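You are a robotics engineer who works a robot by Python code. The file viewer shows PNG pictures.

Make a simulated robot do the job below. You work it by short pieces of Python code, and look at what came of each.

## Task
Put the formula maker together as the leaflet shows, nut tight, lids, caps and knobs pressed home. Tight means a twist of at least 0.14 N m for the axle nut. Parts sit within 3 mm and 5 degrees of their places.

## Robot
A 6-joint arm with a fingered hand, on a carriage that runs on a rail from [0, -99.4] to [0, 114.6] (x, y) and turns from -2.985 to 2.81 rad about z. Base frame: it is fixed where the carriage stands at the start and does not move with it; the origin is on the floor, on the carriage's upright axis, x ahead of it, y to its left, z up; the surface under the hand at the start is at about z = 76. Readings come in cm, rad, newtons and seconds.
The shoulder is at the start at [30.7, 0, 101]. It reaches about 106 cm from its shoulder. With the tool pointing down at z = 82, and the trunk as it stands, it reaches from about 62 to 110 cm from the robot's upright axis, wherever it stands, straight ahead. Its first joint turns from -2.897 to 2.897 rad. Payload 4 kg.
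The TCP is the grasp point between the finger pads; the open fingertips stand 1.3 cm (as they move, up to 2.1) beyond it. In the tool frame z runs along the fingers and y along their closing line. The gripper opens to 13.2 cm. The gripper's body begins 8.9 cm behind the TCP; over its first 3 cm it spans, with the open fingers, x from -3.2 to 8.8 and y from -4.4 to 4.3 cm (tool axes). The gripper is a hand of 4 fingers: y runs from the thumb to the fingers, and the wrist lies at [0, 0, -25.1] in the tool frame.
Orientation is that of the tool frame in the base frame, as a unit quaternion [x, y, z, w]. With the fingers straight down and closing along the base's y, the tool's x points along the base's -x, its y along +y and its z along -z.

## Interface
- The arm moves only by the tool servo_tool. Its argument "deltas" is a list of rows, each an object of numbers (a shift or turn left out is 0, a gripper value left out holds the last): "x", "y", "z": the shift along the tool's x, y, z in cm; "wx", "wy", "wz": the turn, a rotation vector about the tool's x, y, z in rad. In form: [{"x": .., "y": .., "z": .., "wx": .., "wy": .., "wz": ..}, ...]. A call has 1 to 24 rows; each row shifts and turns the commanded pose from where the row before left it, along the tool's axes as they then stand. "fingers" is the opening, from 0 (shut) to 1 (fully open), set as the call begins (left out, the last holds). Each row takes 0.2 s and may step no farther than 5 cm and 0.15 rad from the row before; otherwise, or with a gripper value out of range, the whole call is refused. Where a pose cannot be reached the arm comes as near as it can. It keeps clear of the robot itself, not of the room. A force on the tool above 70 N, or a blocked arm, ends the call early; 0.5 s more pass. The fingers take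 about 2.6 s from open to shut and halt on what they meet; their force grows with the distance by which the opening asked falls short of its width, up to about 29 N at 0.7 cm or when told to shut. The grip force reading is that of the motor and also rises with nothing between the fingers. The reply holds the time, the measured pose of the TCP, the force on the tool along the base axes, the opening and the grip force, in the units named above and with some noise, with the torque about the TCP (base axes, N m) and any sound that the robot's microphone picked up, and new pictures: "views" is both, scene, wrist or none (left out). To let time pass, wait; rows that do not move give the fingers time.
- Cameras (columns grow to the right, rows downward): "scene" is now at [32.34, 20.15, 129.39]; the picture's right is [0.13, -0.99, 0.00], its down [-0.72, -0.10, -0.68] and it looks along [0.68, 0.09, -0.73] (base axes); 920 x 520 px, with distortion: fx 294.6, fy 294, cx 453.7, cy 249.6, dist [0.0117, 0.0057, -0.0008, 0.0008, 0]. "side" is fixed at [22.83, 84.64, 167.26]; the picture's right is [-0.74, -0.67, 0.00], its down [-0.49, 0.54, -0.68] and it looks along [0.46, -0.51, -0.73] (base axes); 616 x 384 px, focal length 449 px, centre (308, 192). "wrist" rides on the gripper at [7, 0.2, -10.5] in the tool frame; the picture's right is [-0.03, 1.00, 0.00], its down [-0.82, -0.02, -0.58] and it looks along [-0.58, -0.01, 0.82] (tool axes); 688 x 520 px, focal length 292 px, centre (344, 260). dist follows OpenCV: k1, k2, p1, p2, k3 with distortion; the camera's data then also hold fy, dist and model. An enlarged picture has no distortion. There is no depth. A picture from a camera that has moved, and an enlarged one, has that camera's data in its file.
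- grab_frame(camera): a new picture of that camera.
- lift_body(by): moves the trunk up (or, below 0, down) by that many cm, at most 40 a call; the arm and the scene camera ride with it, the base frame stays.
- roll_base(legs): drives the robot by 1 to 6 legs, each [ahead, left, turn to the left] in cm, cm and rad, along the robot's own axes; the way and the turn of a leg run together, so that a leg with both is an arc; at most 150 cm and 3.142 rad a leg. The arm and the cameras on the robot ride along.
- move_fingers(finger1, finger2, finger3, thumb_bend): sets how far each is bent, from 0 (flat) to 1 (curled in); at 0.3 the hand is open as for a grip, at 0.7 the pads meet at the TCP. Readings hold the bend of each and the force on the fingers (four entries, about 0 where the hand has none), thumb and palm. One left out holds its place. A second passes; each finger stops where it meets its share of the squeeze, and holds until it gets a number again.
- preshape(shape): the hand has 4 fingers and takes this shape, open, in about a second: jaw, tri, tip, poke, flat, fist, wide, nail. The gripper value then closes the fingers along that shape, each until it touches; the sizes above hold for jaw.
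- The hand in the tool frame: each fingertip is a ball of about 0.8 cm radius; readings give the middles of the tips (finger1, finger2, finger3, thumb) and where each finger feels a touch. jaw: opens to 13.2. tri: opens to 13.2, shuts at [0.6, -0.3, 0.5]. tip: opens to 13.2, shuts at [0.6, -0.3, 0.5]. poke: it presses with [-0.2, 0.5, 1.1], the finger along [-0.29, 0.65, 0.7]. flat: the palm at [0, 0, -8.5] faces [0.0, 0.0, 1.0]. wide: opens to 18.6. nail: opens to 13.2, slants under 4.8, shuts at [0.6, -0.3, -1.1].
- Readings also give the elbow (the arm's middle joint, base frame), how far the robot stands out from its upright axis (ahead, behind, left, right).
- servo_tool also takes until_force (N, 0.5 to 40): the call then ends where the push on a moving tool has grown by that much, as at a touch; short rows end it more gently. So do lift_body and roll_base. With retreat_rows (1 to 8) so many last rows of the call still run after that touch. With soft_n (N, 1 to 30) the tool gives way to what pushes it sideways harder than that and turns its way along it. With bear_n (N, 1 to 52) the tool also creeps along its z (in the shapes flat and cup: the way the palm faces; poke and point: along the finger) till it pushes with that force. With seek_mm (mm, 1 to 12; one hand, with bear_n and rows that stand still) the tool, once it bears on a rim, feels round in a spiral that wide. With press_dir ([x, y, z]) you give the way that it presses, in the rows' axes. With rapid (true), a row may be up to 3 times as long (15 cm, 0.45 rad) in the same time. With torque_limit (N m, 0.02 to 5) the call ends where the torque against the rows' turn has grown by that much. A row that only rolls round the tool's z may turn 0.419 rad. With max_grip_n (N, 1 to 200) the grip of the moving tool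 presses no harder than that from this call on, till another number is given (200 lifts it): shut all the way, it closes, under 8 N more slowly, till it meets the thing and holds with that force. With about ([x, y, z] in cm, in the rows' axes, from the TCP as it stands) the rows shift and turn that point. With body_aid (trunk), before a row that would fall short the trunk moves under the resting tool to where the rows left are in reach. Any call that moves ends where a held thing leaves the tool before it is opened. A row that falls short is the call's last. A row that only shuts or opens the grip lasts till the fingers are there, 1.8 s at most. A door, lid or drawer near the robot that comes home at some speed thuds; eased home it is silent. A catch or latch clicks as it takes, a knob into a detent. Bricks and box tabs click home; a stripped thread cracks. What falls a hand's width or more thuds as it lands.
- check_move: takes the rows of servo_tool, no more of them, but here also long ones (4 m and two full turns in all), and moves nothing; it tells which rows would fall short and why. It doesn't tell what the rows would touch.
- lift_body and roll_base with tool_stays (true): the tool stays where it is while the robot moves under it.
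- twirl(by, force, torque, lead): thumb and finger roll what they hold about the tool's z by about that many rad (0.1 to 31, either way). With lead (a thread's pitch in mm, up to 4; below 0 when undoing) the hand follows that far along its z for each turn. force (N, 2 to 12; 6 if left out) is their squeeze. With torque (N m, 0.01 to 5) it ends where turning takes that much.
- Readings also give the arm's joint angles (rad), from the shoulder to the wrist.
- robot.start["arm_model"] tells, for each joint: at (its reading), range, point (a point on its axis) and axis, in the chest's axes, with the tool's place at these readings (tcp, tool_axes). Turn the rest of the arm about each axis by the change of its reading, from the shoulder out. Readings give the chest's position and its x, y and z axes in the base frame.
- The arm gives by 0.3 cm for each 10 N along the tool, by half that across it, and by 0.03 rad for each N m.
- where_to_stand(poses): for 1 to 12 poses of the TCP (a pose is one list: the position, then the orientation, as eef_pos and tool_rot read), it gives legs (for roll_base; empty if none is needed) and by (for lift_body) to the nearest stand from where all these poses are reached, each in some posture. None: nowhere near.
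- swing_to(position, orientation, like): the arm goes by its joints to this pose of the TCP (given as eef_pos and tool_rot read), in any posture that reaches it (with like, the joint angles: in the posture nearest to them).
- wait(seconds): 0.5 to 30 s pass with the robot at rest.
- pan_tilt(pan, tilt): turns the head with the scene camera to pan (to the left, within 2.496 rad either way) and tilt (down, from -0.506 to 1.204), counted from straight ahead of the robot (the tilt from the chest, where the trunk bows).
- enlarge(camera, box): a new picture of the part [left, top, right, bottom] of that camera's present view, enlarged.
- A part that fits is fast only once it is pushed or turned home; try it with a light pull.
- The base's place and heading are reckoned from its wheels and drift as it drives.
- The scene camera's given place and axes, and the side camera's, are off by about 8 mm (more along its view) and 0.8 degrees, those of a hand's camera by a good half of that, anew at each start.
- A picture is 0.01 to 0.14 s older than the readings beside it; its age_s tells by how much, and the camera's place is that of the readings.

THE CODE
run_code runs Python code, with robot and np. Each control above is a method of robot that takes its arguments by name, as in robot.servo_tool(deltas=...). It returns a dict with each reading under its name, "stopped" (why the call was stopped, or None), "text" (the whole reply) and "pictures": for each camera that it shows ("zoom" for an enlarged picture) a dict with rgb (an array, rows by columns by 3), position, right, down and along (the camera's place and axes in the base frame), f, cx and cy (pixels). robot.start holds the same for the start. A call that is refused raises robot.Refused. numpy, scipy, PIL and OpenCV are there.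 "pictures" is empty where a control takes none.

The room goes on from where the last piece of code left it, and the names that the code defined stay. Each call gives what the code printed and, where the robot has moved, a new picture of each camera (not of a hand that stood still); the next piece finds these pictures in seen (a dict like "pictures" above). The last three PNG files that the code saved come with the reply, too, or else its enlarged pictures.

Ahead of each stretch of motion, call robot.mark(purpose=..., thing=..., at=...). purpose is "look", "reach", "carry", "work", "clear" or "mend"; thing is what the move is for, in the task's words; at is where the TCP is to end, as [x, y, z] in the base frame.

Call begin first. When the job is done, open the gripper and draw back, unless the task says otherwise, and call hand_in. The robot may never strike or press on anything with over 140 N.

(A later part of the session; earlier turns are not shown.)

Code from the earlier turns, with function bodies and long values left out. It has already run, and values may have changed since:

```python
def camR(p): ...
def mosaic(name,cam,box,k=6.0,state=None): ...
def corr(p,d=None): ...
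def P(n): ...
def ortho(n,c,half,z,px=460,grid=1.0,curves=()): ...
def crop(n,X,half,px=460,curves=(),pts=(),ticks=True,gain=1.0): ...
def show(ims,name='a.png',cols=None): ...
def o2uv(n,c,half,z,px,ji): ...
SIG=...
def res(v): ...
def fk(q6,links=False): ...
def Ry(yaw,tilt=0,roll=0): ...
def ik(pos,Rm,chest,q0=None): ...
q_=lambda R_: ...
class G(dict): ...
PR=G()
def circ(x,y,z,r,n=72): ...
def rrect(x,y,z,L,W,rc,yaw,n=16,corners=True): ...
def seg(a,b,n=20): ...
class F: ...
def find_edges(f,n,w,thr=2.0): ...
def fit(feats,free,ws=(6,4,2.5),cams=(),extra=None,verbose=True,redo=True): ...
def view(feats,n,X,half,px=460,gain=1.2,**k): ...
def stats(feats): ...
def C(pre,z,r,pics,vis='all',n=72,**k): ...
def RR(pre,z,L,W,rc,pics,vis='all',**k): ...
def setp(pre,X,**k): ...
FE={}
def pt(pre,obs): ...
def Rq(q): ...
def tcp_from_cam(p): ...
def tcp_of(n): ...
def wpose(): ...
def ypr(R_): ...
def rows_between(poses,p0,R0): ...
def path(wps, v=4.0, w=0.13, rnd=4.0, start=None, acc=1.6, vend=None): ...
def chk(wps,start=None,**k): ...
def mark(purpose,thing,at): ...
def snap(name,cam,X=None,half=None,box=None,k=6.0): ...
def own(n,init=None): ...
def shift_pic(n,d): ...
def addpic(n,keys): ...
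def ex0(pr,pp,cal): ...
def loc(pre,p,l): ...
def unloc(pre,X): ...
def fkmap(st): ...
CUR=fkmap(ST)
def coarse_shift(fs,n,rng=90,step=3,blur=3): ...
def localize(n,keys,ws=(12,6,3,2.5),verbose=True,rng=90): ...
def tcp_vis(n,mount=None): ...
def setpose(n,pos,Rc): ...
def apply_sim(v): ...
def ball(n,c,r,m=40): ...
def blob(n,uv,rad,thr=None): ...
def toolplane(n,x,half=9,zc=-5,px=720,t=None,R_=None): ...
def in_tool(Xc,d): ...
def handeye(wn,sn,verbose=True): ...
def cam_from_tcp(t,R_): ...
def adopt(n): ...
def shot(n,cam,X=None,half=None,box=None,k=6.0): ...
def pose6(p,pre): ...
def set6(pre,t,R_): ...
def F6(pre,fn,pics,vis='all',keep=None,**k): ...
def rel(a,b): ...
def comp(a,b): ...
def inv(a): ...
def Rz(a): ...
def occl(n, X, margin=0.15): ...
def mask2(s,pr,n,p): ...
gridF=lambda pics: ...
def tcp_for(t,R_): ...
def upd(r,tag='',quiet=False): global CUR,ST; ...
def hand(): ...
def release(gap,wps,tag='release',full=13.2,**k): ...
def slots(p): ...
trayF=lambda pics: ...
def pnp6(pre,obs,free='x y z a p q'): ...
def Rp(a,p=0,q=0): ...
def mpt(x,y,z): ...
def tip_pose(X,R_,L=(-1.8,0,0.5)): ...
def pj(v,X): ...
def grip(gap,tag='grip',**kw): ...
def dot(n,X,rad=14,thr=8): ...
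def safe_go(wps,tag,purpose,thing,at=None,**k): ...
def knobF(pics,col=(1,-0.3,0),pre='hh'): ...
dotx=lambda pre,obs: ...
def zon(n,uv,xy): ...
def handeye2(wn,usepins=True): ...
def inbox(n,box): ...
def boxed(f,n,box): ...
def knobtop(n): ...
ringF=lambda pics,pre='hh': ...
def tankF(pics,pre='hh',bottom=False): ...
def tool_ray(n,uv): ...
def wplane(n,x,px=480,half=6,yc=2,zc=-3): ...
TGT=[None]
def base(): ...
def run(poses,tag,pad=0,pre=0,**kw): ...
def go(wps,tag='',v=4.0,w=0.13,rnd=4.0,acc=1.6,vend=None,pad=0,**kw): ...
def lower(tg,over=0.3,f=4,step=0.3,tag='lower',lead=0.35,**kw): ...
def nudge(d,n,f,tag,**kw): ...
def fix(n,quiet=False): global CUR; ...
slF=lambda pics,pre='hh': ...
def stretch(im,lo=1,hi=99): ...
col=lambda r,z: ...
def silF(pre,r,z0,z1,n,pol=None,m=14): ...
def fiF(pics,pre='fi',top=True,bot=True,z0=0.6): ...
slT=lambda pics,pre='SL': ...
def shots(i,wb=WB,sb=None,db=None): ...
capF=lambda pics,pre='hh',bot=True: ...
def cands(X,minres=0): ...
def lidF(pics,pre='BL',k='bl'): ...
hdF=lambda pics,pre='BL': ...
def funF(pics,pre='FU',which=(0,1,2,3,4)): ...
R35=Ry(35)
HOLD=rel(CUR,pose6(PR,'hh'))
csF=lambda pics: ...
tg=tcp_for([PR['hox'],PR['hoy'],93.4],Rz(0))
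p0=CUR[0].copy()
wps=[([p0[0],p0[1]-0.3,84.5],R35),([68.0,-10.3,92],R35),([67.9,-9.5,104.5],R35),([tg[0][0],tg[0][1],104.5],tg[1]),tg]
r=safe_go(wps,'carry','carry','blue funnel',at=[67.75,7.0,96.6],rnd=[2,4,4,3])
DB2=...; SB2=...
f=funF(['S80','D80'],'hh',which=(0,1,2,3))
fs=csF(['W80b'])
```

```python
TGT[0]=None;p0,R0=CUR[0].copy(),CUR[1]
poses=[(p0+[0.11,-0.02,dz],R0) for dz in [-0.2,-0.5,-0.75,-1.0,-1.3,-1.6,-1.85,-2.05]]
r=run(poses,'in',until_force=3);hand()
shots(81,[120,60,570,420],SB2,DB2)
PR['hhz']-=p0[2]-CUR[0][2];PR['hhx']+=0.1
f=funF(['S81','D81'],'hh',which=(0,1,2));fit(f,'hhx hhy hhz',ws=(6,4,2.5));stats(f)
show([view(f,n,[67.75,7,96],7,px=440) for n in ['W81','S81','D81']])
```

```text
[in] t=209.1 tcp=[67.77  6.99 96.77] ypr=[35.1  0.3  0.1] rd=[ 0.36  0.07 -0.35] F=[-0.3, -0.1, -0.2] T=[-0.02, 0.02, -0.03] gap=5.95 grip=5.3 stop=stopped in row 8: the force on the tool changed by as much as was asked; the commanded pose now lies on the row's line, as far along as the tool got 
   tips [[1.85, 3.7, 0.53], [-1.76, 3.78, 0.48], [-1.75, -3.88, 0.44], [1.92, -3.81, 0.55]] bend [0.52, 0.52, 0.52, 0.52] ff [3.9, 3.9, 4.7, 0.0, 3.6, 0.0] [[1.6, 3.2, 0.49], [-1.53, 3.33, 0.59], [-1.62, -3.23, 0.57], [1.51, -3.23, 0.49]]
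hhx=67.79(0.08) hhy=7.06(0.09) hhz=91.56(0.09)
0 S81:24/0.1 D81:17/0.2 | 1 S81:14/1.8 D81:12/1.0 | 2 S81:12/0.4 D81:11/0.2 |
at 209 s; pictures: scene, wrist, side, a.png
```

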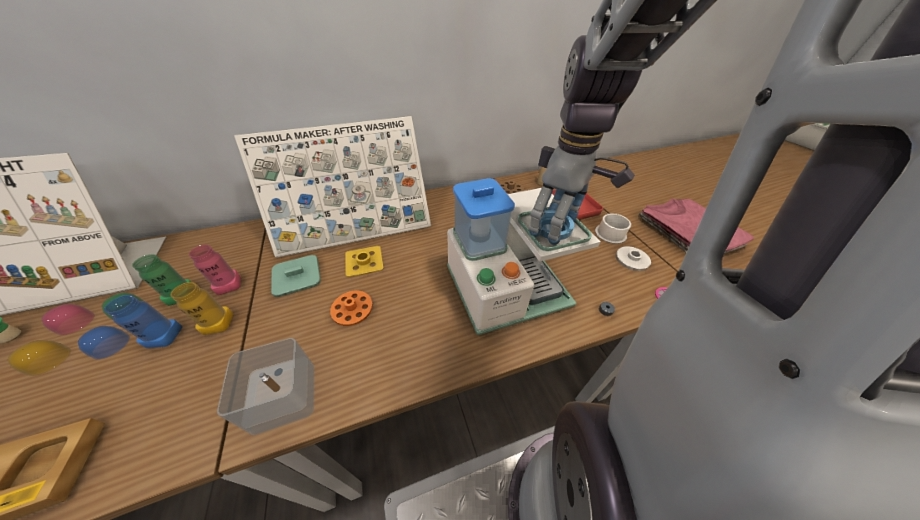

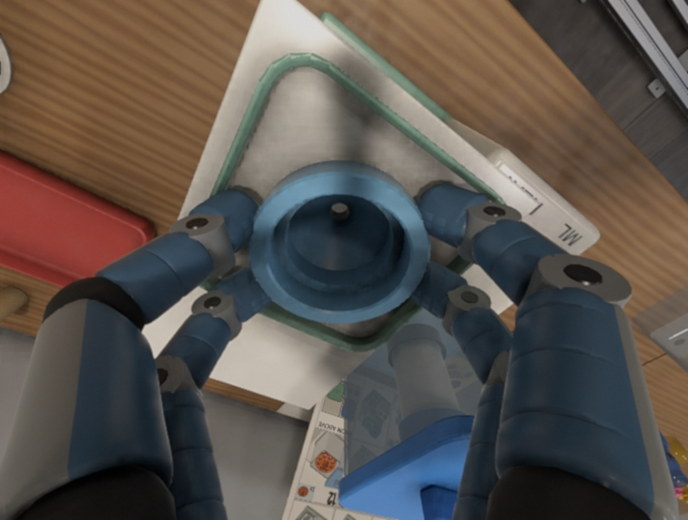

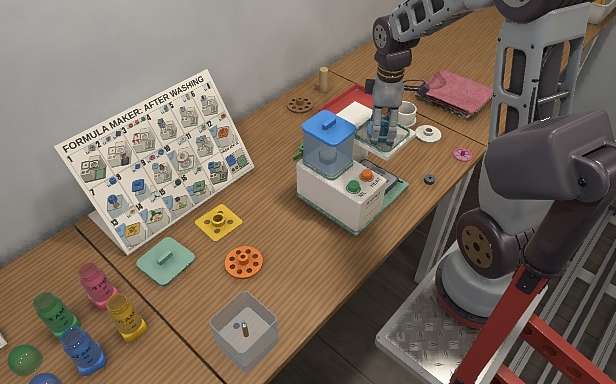

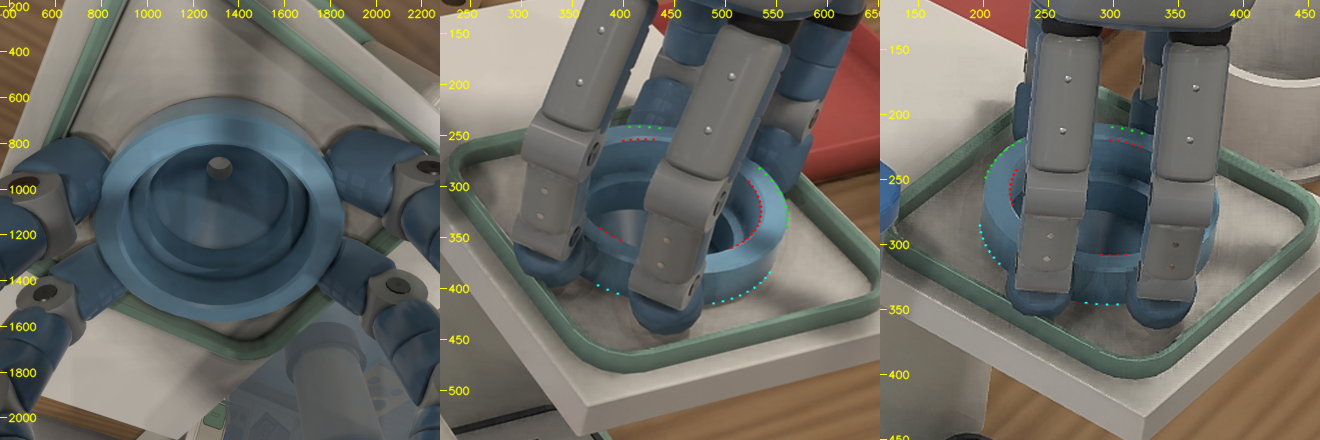

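```python
mark('clear','blue funnel',CUR[0])
r=upd(robot.servo_tool(deltas=[{'x':0.0}]*2,fingers=6.55/13.2),'open');hand()
shots(82,[120,60,570,420],SB2,DB2)
PR['hhz']=91.25
f=funF(['S82','D82'],'hh',which=(0,1,2));fit(f,'hhx hhy hhz',ws=(6,4,2.5));stats(f)
X=np.array([55.8,-21.3,77.5]);shot('D82b','side',box=[435,130,490,180]);SIG['D82b']=SIG['D47']
c=[n for n in cands(X) if n!='L2'];print(c)
show([view(f,n,[67.75,7,96],7,px=330) for n in ['W82','S82','D82']]+[crop(n,X,4.5,px=330,gain=1.2) for n in c][:17],cols=4)
```

```text
[open] t=210.4 tcp=[67.77  6.98 96.77] ypr=[35.1  0.3  0.1] rd=[ 0.38  0.07 -0.34] F=[-1.2, -1.6, -0.4] T=[-0.02, -0.02, -0.04] gap=6.35 grip=0.0 stop=None mean force: [-0.25, -0.74, 0.16]
   tips [[1.83, 4.05, 0.4], [-1.76, 3.78, 0.48], [-1.74, -4.1, 0.51], [1.85, -3.9, 0.47]] bend [0.51, 0.52, 0.5, 0.51] ff [0.0, 3.8, 0.2, 0.1, 2.6, 0.0] [None, [-2.12, 4.28, 0.84], None, [2.06, -4.33, 0.75]]
hhx=67.80(0.08) hhy=7.04(0.09) hhz=91.60(0.10)
0 S82:26/0.5 D82:18/0.6 | 1 S82:7/0.2 D82:12/0.6 | 2 S82:10/0.2 D82:10/0.5 | 
['S0', 'D0', 'W0', 'S1', 'W1', 'D17', 'D18', 'W28', 'W37', 'S40', 'W40', 'W53', 'W54', 'W55', 'W56', 'W59', 'W60', 'W61', 'W64', 'W65', 'W66', 'W67', 'W68', 'W73', 'W74', 'W75', 'S76', 'D76', 'S77', 'S79', 'D82b']
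at 210 s; pictures: scene, wrist, side, a.png
```

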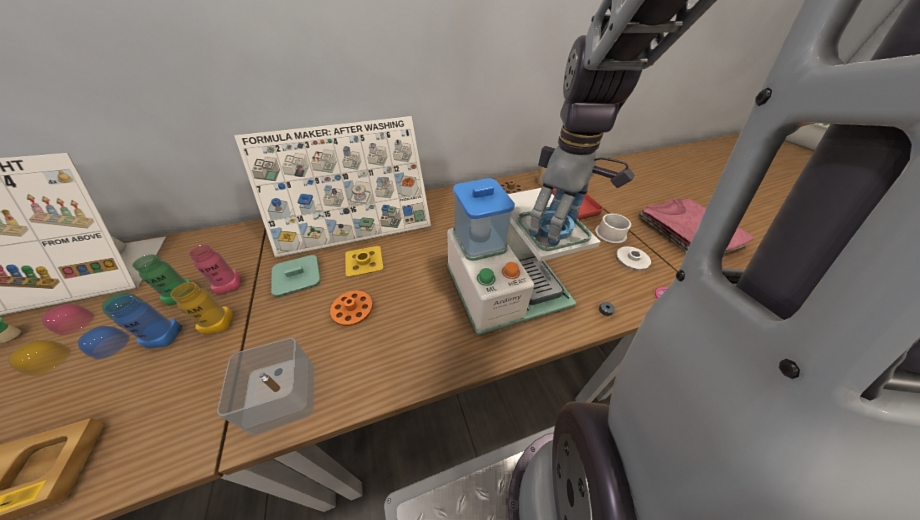

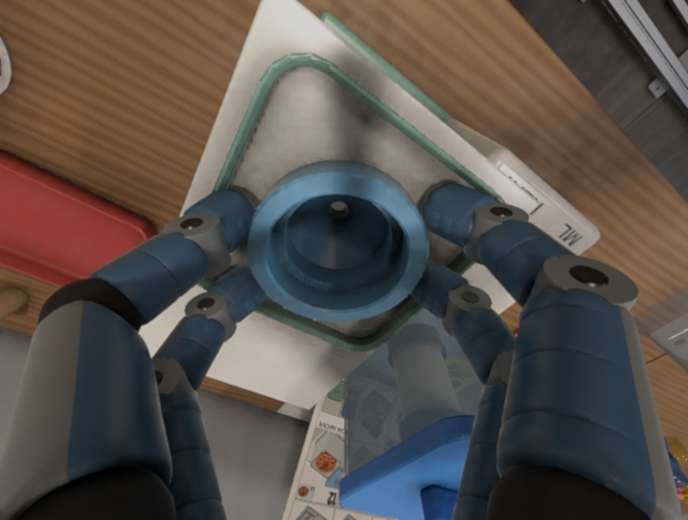

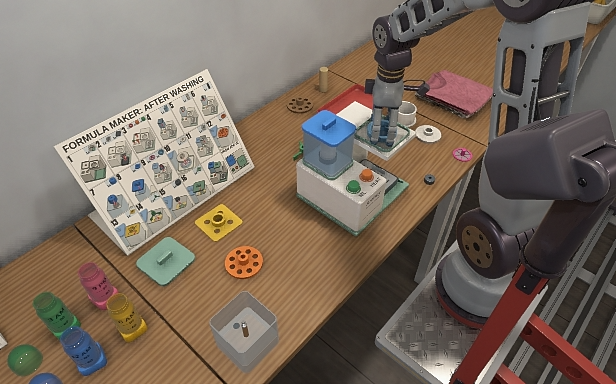

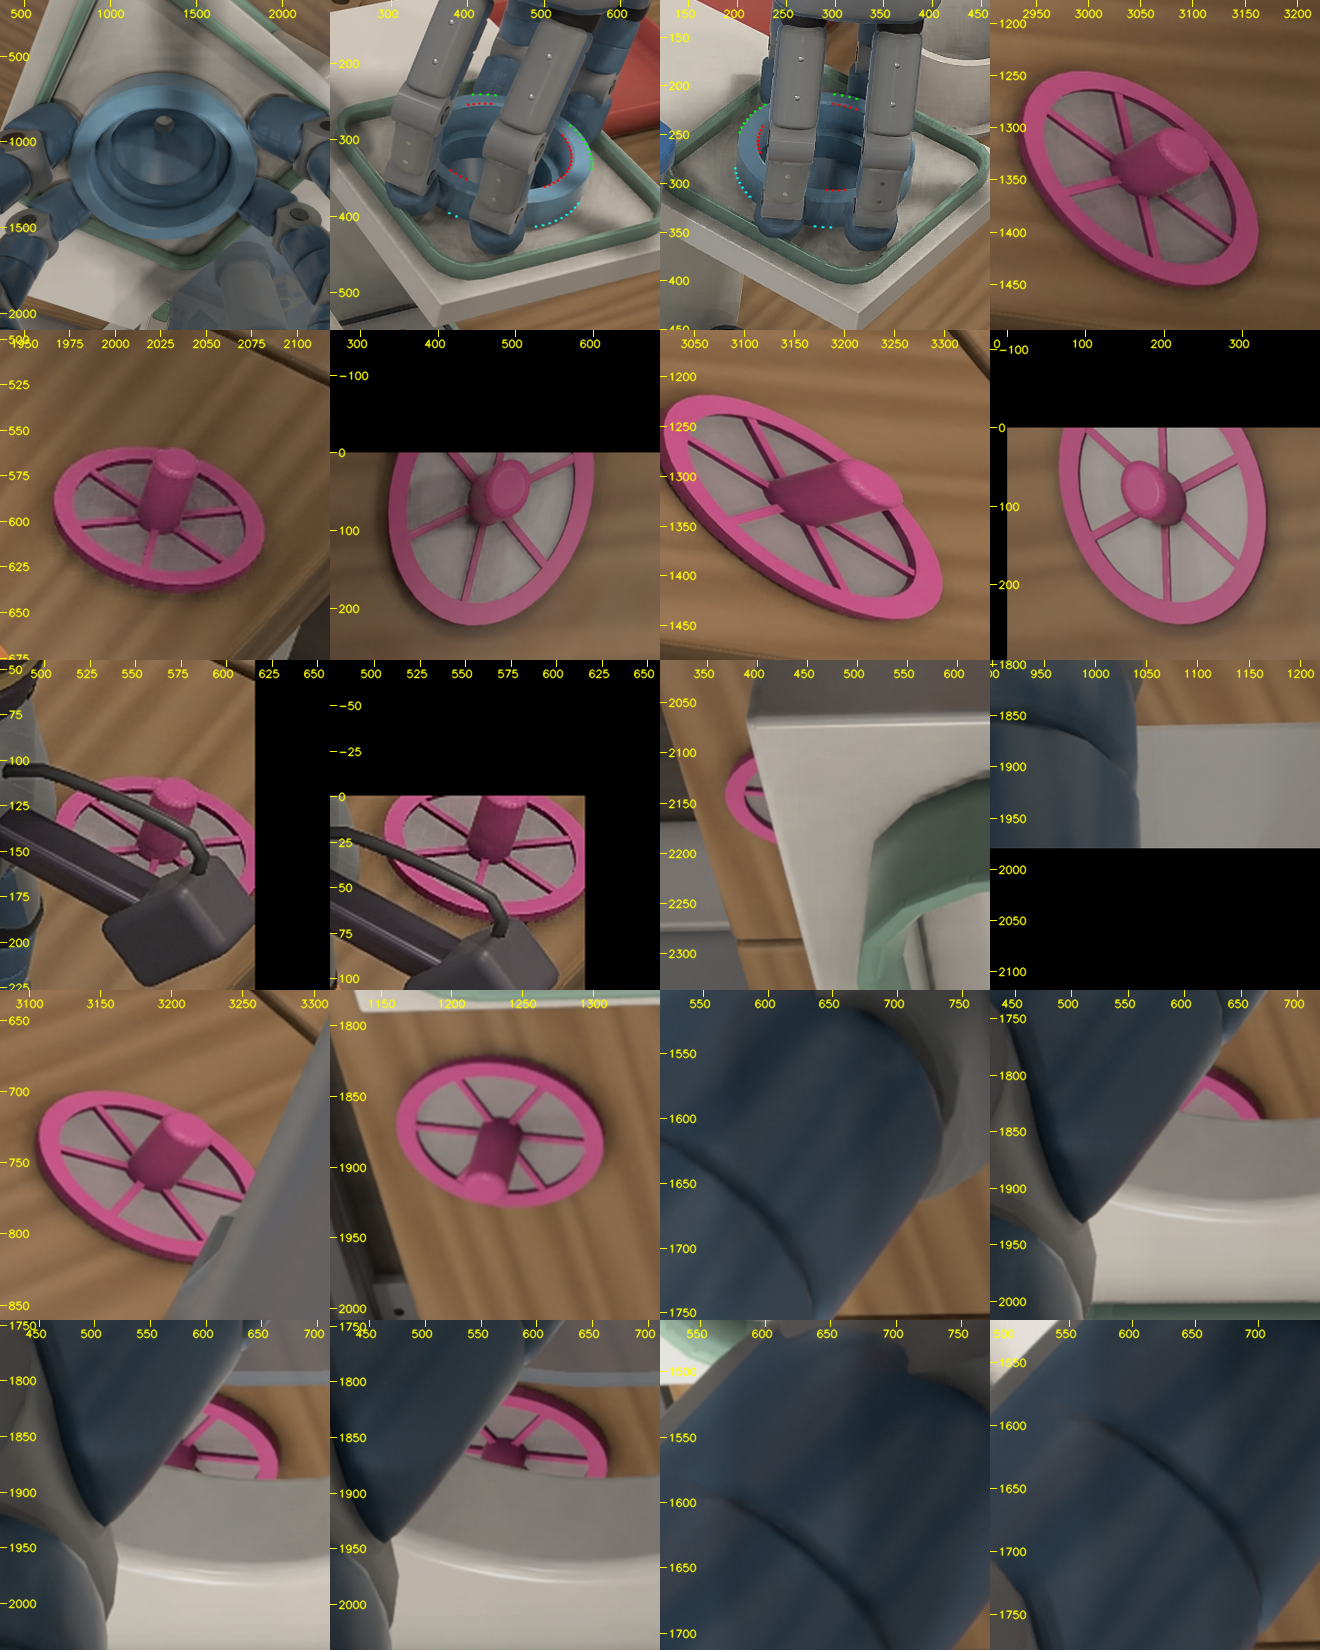

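```python
TGT[0]=None
r=upd(robot.servo_tool(deltas=[{'z':-0.15}]*4+[{'z':0.0}],fingers=7.1/13.2),'rise');hand()
shots(83,[120,60,570,420],SB2,DB2)
PR['hhz']=91.4
f=funF(['S83','D83'],'hh',which=(0,1,2));fit(f,'hhx hhy hhz',ws=(8,4,2.5));stats(f)
show([view(f,n,[67.75,7,96],7,px=440) for n in ['W83','S83','D83']])
```

```text
[rise] t=212.0 tcp=[67.8   6.97 97.48] ypr=[35.2  0.3  0.3] rd=[ 0.24  0.05 -0.27] F=[-0.5, -1.8, 1.0] T=[0.09, -0.01, 0.01] gap=7.14 grip=0.0 stop=None 
   tips [[1.78, 4.3, 0.6], [-1.8, 4.63, 0.46], [-1.75, -4.34, 0.46], [1.85, -4.41, 0.49]] bend [0.49, 0.47, 0.49, 0.47] ff [0.1, 2.7, 0.0, 0.1, 0.0, 0.0] [None, [-2.31, 4.76, 1.47], None, None]
hhx=67.81(0.08) hhy=7.00(0.09) hhz=91.36(0.09)
0 S83:27/0.3 D83:15/0.2 | 1 S83:15/1.4 D83:12/1.1 | 2 S83:12/0.3 D83:11/0.2 |
at 212 s; pictures: scene, wrist, side, a.png
```

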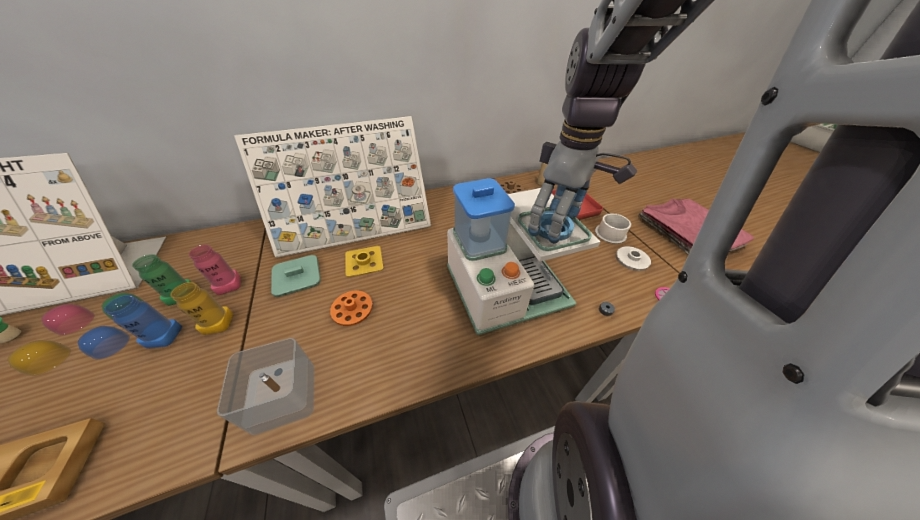

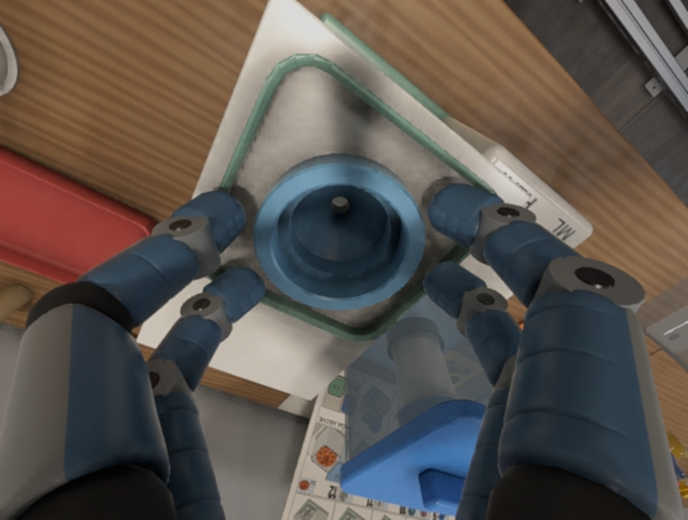

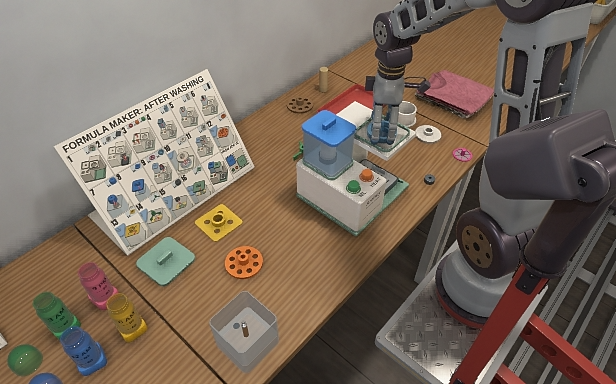

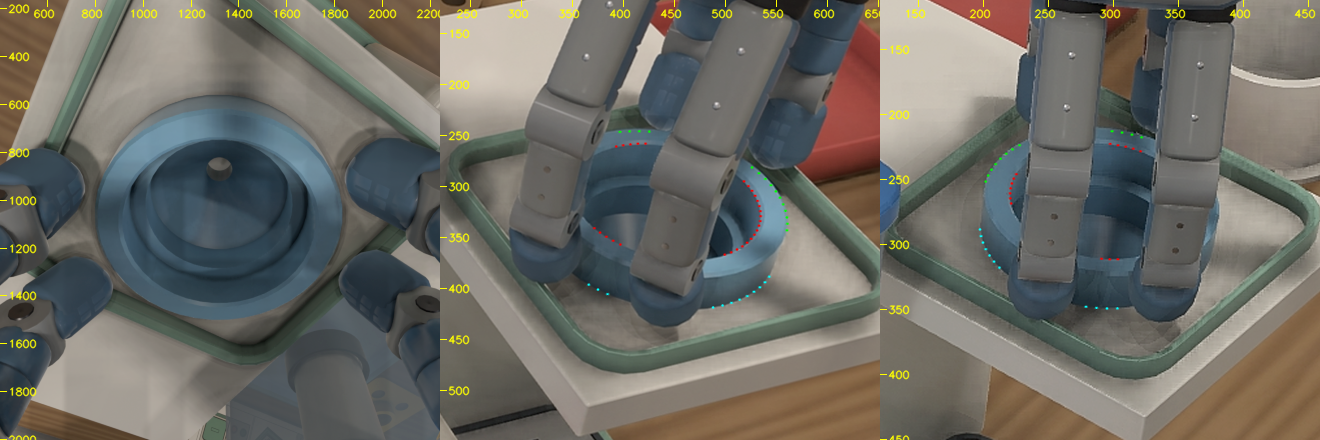

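```python
set6('FS',[67.77,7.0,91.3],np.eye(3))
set6('ME',[PR['mex'],PR['mey'],76.49],np.eye(3));PR.update(mT=0.35,mH=2.2,mr=0.62)
def meF(pics,pre='ME',hub=True):
    o=[F6(pre,lambda p:circ(0,0,p.mT,p.meR),pics,'far',pol=(-1,1,-1)),F6(pre,lambda p:circ(0,0,0.02,p.meR),pics,'near',pol=(-1,1,-1)),F6(pre,lambda p:circ(0,0,p.mT,p.meri),pics,'near',pol=(1,-2,-0.5))]
    if hub: o+=[silF(pre,lambda p:p.mr,lambda p:0.5,lambda p:1.5,n,pol=(-1,2,0.5),m=8) for n in pics]+[F6(pre,lambda p:circ(0,0,p.mH-0.1,p.mr,24),pics,'far')]
    return o
pics=['S0','D0','S1','W1','W40','D82b','W0']
f=meF(pics);fit(f,'MEx MEy mT mH mr meR meri',ws=(6,4,2.5));stats(f)
show([view(f,n,[55.8,-21.3,77.3],3.5,px=330) for n in pics],cols=4)
for tl in (-14,14):
    R_=Ry(10,tl);print(tl,'near pair height over far pair',np.round((R_@np.array([3.6,0,0]))[2],2),'tool z',np.round(R_[:,2],2))
```

```text
MEx=55.79(0.00) MEy=-21.27(0.00) mT=0.36(0.01) mH=2.34(0.02) mr=0.59(0.01) meR=2.78(0.00) meri=2.31(0.01)
0 S0:35/0.2 D0:36/0.1 S1:31/0.2 W1:21/0.8 W40:36/0.2 D82b:36/0.1 W0:17/0.7 | 1 S0:30/0.1 D0:21/0.6 S1:30/0.2 W1:23/1.6 W40:9/1.7 D82b:17/1.1 W0:21/1.1 | 2 S0:30/0.3 D0:32/0.2 S1:33/0.3 W1:22/0.1 W40:32/0.3 D82b:32/0.2 W0:20/0.2 | 3 S0:15/0.3 | 4 D0:15/0.1 | 5 S1:15/0.3 | 6 W1:12/0.6 | 7 W40:16/0.3 | 8 D82b:16/0.1 | 9 W0:15/0.8 | 10 S0:11/0.4 D0:11/0.1 S1:12/0.3 W1:11/0.1 W40:11/1.6 D82b:11/0.2 W0:10/0.1 | 
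-14 near pair height over far pair -0.87 tool z [ 0.24  0.04 -0.97]
14 near pair height over far pair 0.87 tool z [-0.24 -0.04 -0.97]
at 212 s; pictures: a.png
```

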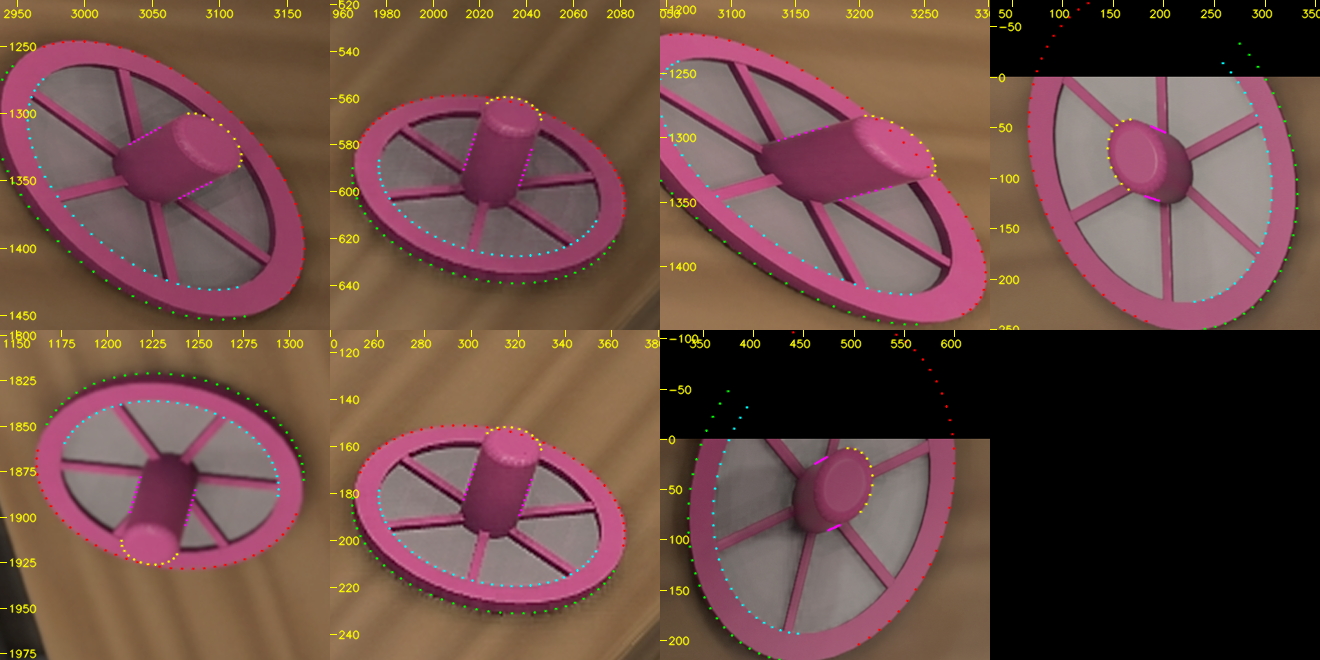

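```python
Rm=Ry(10,14);me=np.array([PR['MEx'],PR['MEy']]);pz=76.49+PR['mH']-0.65
tp=tip_pose([me[0],me[1],pz],Rm);print(tp[0])
p0=CUR[0].copy()
wps=[([p0[0],p0[1],102],Ry(35)),([61,-9,100.5],Ry(22,6)),(tp[0]+[0,0,11],Rm),(tp[0]+[0,0,4.0],Rm)]
r=safe_go(wps,'to mesh','reach','mesh wheel',at=tp[0],rnd=[2.5,6,4])
if r:
    shots(84,[120,60,570,420],SB2,DB2)
    f=meF(['W84']);g=funF(['S84','D84'],'FS',which=(0,1,2));fit(g,'FSx FSy FSz FSp FSq',ws=(5,3));stats(g)
    show([view(f,'W84',[me[0],me[1],77.3],5,px=440)]+[view(g,n,[67.75,7,96],6,px=440) for n in ['S84','D84']])
```

```text
[ 54.189 -21.556  79.103]
rows 14 margin 0.35
[to mesh] t=215.2 tcp=[ 54.02 -21.48  83.05] ypr=[ 9.6 13.7 -0.2] rd=[ 0.28  0.01 -0.38] F=[-0.1, -0.2, 0.0] T=[-0.01, 0.04, -0.01] gap=7.06 grip=0.1 stop=None 
   err [-0.17  0.08 -0.05]
FSx=67.85(0.04) FSy=6.96(0.05) FSz=91.32(0.04) FSp=-0.13(0.26) FSq=-0.22(0.25)
0 S84:72/0.4 D84:72/0.3 | 1 S84:35/1.9 D84:35/1.1 | 2 S84:33/0.1 D84:33/0.3 |
at 215 s; pictures: scene, wrist, side, a.png
```

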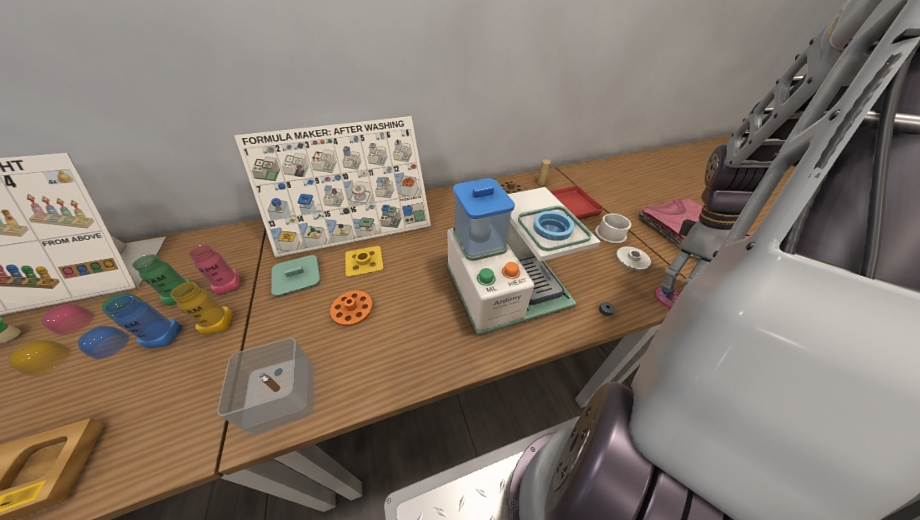

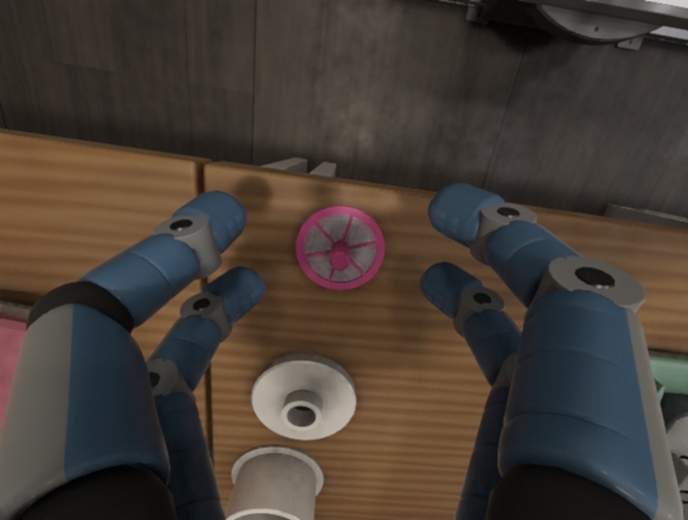

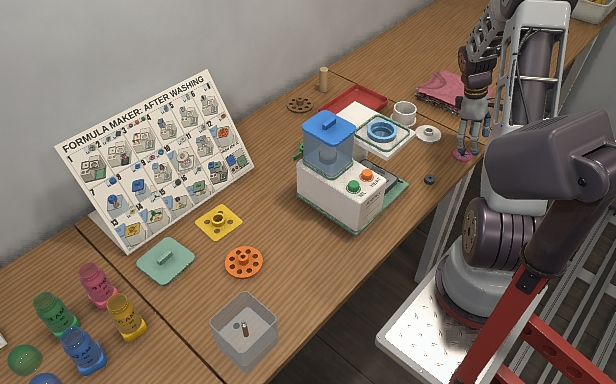

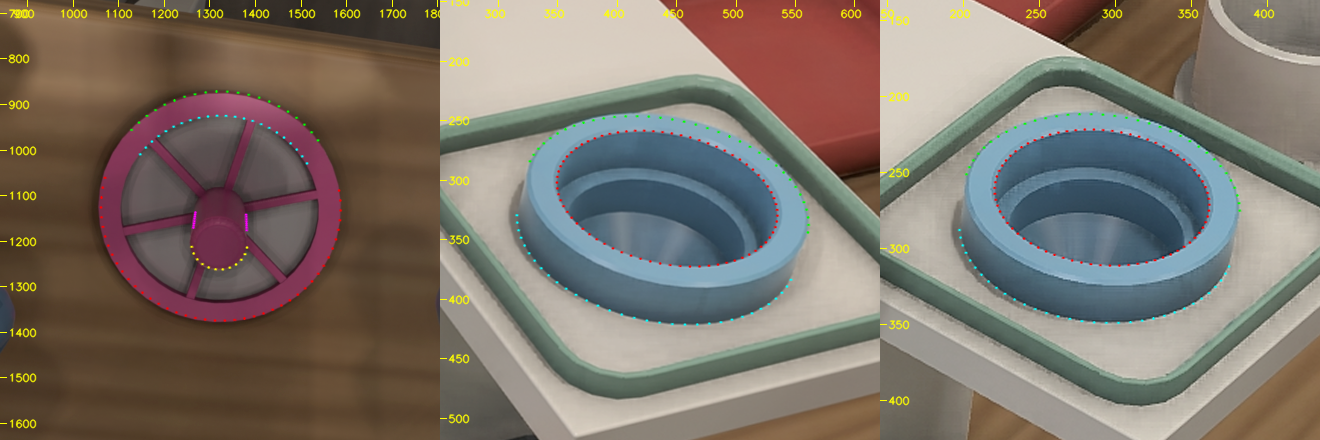

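```python
FE['ME']=meF([],hub=False)
fw=localize('W84',['ME'],ws=(8,4,2.5),rng=0);fix('W84')
r=go([(tp[0]+[0,0,1.8],Rm),tp],'down',v=1.5,acc=0.8,vend=0.4,rnd=1,fingers=2.6/13.2)
shots(85,[180,120,510,420])
fw=localize('W85',['ME'],ws=(12,6,3),rng=30);fix('W85');hand()
hubt=rel(CUR,(np.array([me[0],me[1],pz]),np.eye(3)))[0];print('hub point in tool',np.round(hubt,2))
show([view(meF(['W85']),'W85',[me[0],me[1],77.5],5,px=660)])
```

```text
W84 [ 0.026 -0.027  0.11  -0.     0.     0.   ] [0.028 0.028 0.022 0.002 0.002 0.002]
0 W84:43/0.4 | 1 W84:17/1.7 | 2 W84:21/0.6 | 
fix W84 tcp [ 54.04 -21.45  82.94] [ 9.6 13.7 -0.1] cor [-0.13 -0.04  0.26] [-0.2 -1.5  1.2]
[down] t=216.7 tcp=[ 54.15 -21.44  79.04] ypr=[ 9.6 13.7 -0.2] rd=[ 0.35 -0.1  -0.24] F=[0.6, 0.9, -0.2] T=[0.01, 0.02, -0.01] gap=2.56 grip=0.0 stop=None 
   err [-0.04  0.12 -0.07]
coarse 1.9699696455764621 6 -3

W85 [-0.059  0.029 -0.01  -0.    -0.     0.   ] [0.023 0.022 0.021 0.002 0.002 0.002]
0 W85:17/0.3 | 1 W85:9/1.4 | 2 W85:20/0.5 | 
fix W85 tcp [ 54.18 -21.49  79.06] [ 9.6 13.7 -0.2] cor [-0.1  -0.09  0.28] [-0.2 -1.7  1.1]
   tips [[1.78, 1.65, 0.45], [-1.86, 1.74, 0.41], [-1.8, -1.52, 0.38], [1.75, -1.82, 0.43]] bend [0.66, 0.65, 0.66, 0.62] ff [0.0, 0.1, 0.0, 0.0, 0.1, 0.0] 
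hub point in tool [-1.78 -0.05  0.47]
at 217 s; pictures: scene, wrist, side, a.png
```

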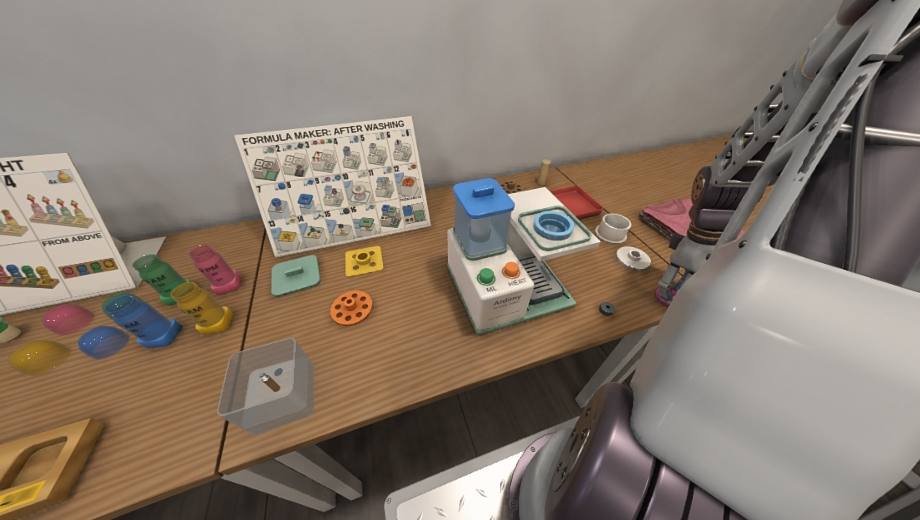

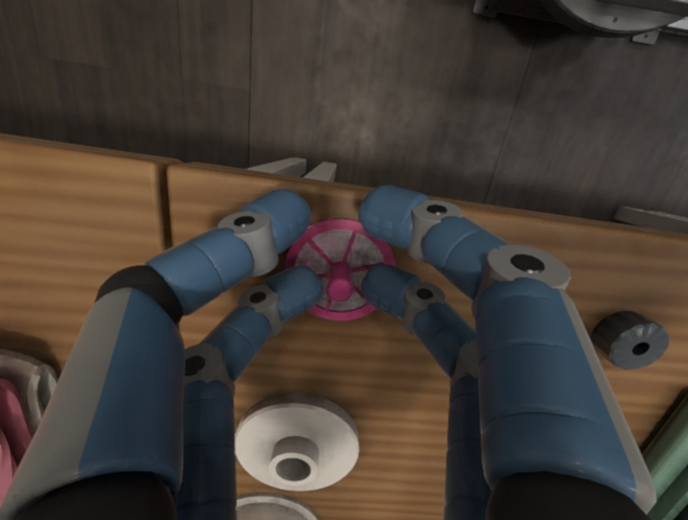

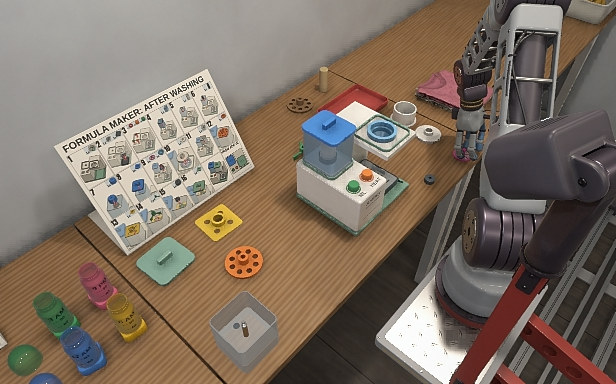

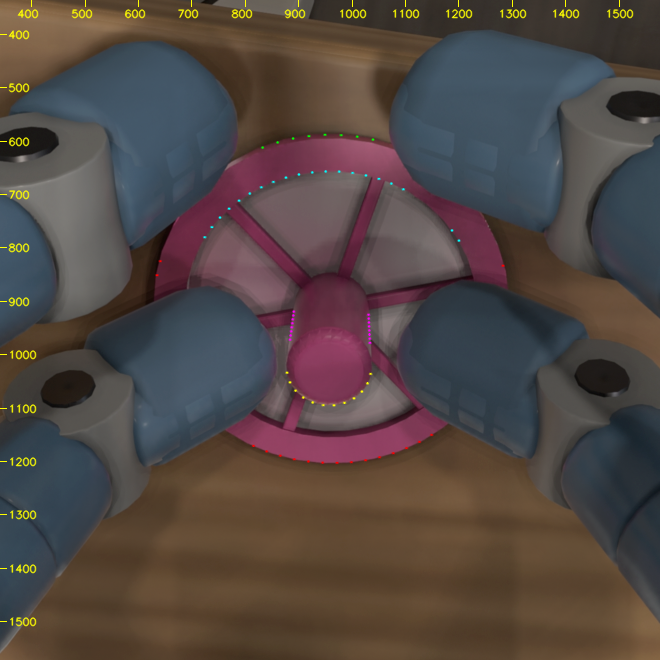

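```python
r=upd(robot.servo_tool(deltas=[{'x':0.0}],fingers=0.45/13.2,max_grip_n=10),'grip');hand()
shots(86,[180,120,510,420])
set6('hh',*pose6(PR,'ME'));f=meF(['W86'],'hh');fit(f,'hhx hhy',ws=(10,5,3));stats(f)
HOLD=rel(CUR,pose6(PR,'hh'));print(np.round(HOLD[0],2))
show([view(f,'W86',[me[0],me[1],77.5],5,px=660)])
```

```text
[grip] t=221.9 tcp=[ 54.16 -21.48  79.06] ypr=[ 9.6 13.7 -0.1] rd=[ 0.33 -0.05 -0.25] F=[0.0, 0.5, 0.2] T=[-0.01, -0.02, 0.0] gap=0.95 grip=9.9 stop=None mean force: [-0.03, 0.01, -0.09]
   tips [[1.79, 0.51, 0.2], [-1.83, 1.08, 0.38], [-1.82, -1.08, 0.39], [1.74, -0.8, 0.32]] bend [0.72, 0.69, 0.68, 0.68] ff [0.0, 8.4, 8.4, 0.0, 0.0, 0.0] [None, [-1.76, 0.57, 0.47], [-1.86, -0.55, 0.45], None]
hhx=55.86(0.01) hhy=-21.21(0.01)
0 W86:11/0.8 | 1 W86:0/0.0 | 2 W86:0/0.0 | 3 W86:0/0.0 | 4 W86:11/0.4 | 
[-2.28 -0.02  2.09]
at 222 s; pictures: scene, wrist, side, a.png
```

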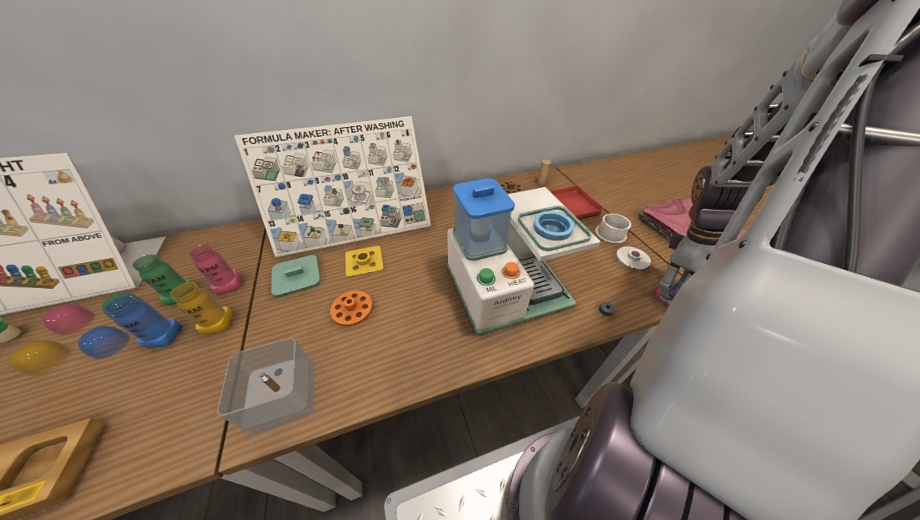

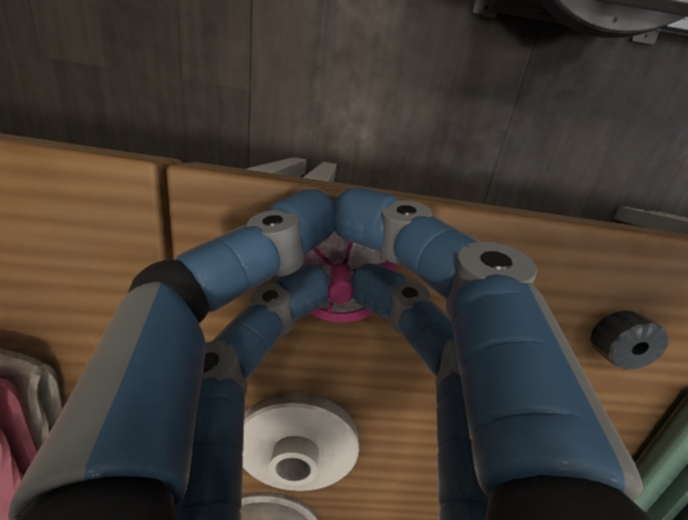

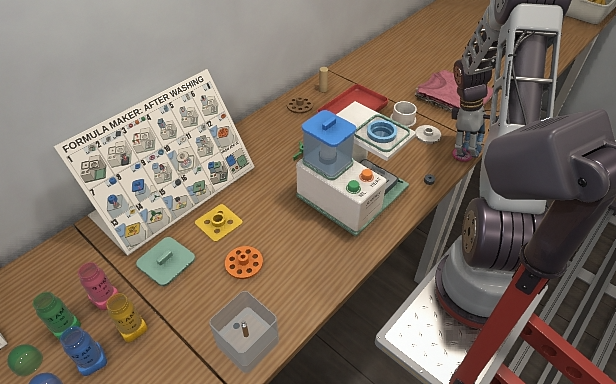

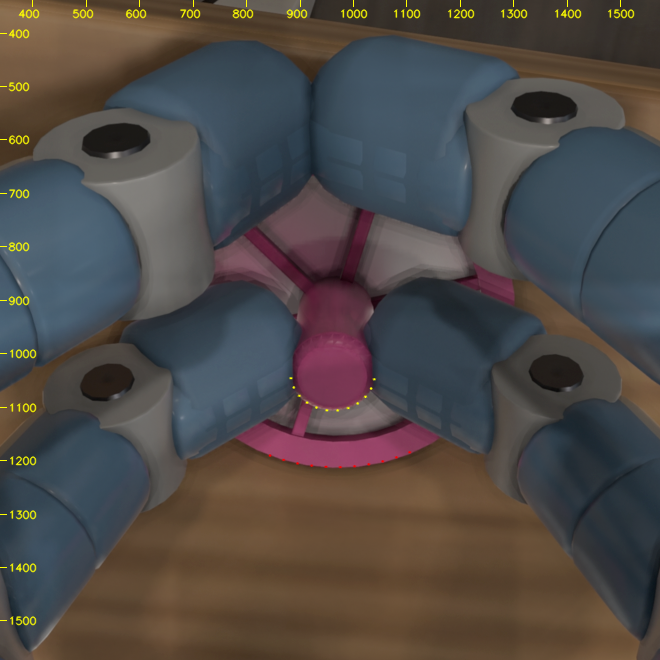

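```python
FSc=np.array([67.82,6.97])
tg=tcp_for([FSc[0],FSc[1],97.35],np.eye(3));print(tg[0],ypr(tg[1]))
p0=CUR[0].copy()
wps=[(p0+[0,0,6],Rm),([60,-10,103],Rm),(tg[0]+[0,0,3.2],tg[1]),tg]
r=safe_go(wps,'carry','carry','mesh wheel',at=tg[0]-[0,0,1.9],rnd=[3,7,3])
if r:
    hand();shots(87,[120,60,570,420],SB2,DB2)
    set6('hh',*comp(CUR,HOLD));print(np.round(pose6(PR,'hh')[0],2))
    f=meF(['W87','S87','D87'],'hh',hub=False);g=funF(['W87','S87','D87'],'FS',which=(1,2))
    show([view(f+g,n,[67.8,7,97.3],5,px=440) for n in ['W87','S87','D87']])
```

```text
[66.121  6.703 99.922] [ 9.635 13.696 -0.125]
rows 15 margin 0.52
[carry] t=225.4 tcp=[66.27  6.78 99.92] ypr=[ 9.6 13.6 -0.4] rd=[ 0.24  0.07 -0.31] F=[-0.2, 0.3, -0.4] T=[-0.01, 0.02, -0.01] gap=0.94 grip=10.1 stop=None 
   err [ 0.15  0.08 -0.01]
   tips [[1.79, 0.51, 0.2], [-1.83, 1.08, 0.38], [-1.82, -1.08, 0.39], [1.74, -0.8, 0.32]] bend [0.72, 0.69, 0.68, 0.68] ff [0.0, 8.4, 8.4, 0.1, 0.0, 0.0] [None, [-1.84, 0.63, 0.43], [-1.9, -0.61, 0.41], None]
[67.97  7.04 97.35]
at 226 s; pictures: scene, wrist, side, a.png
```

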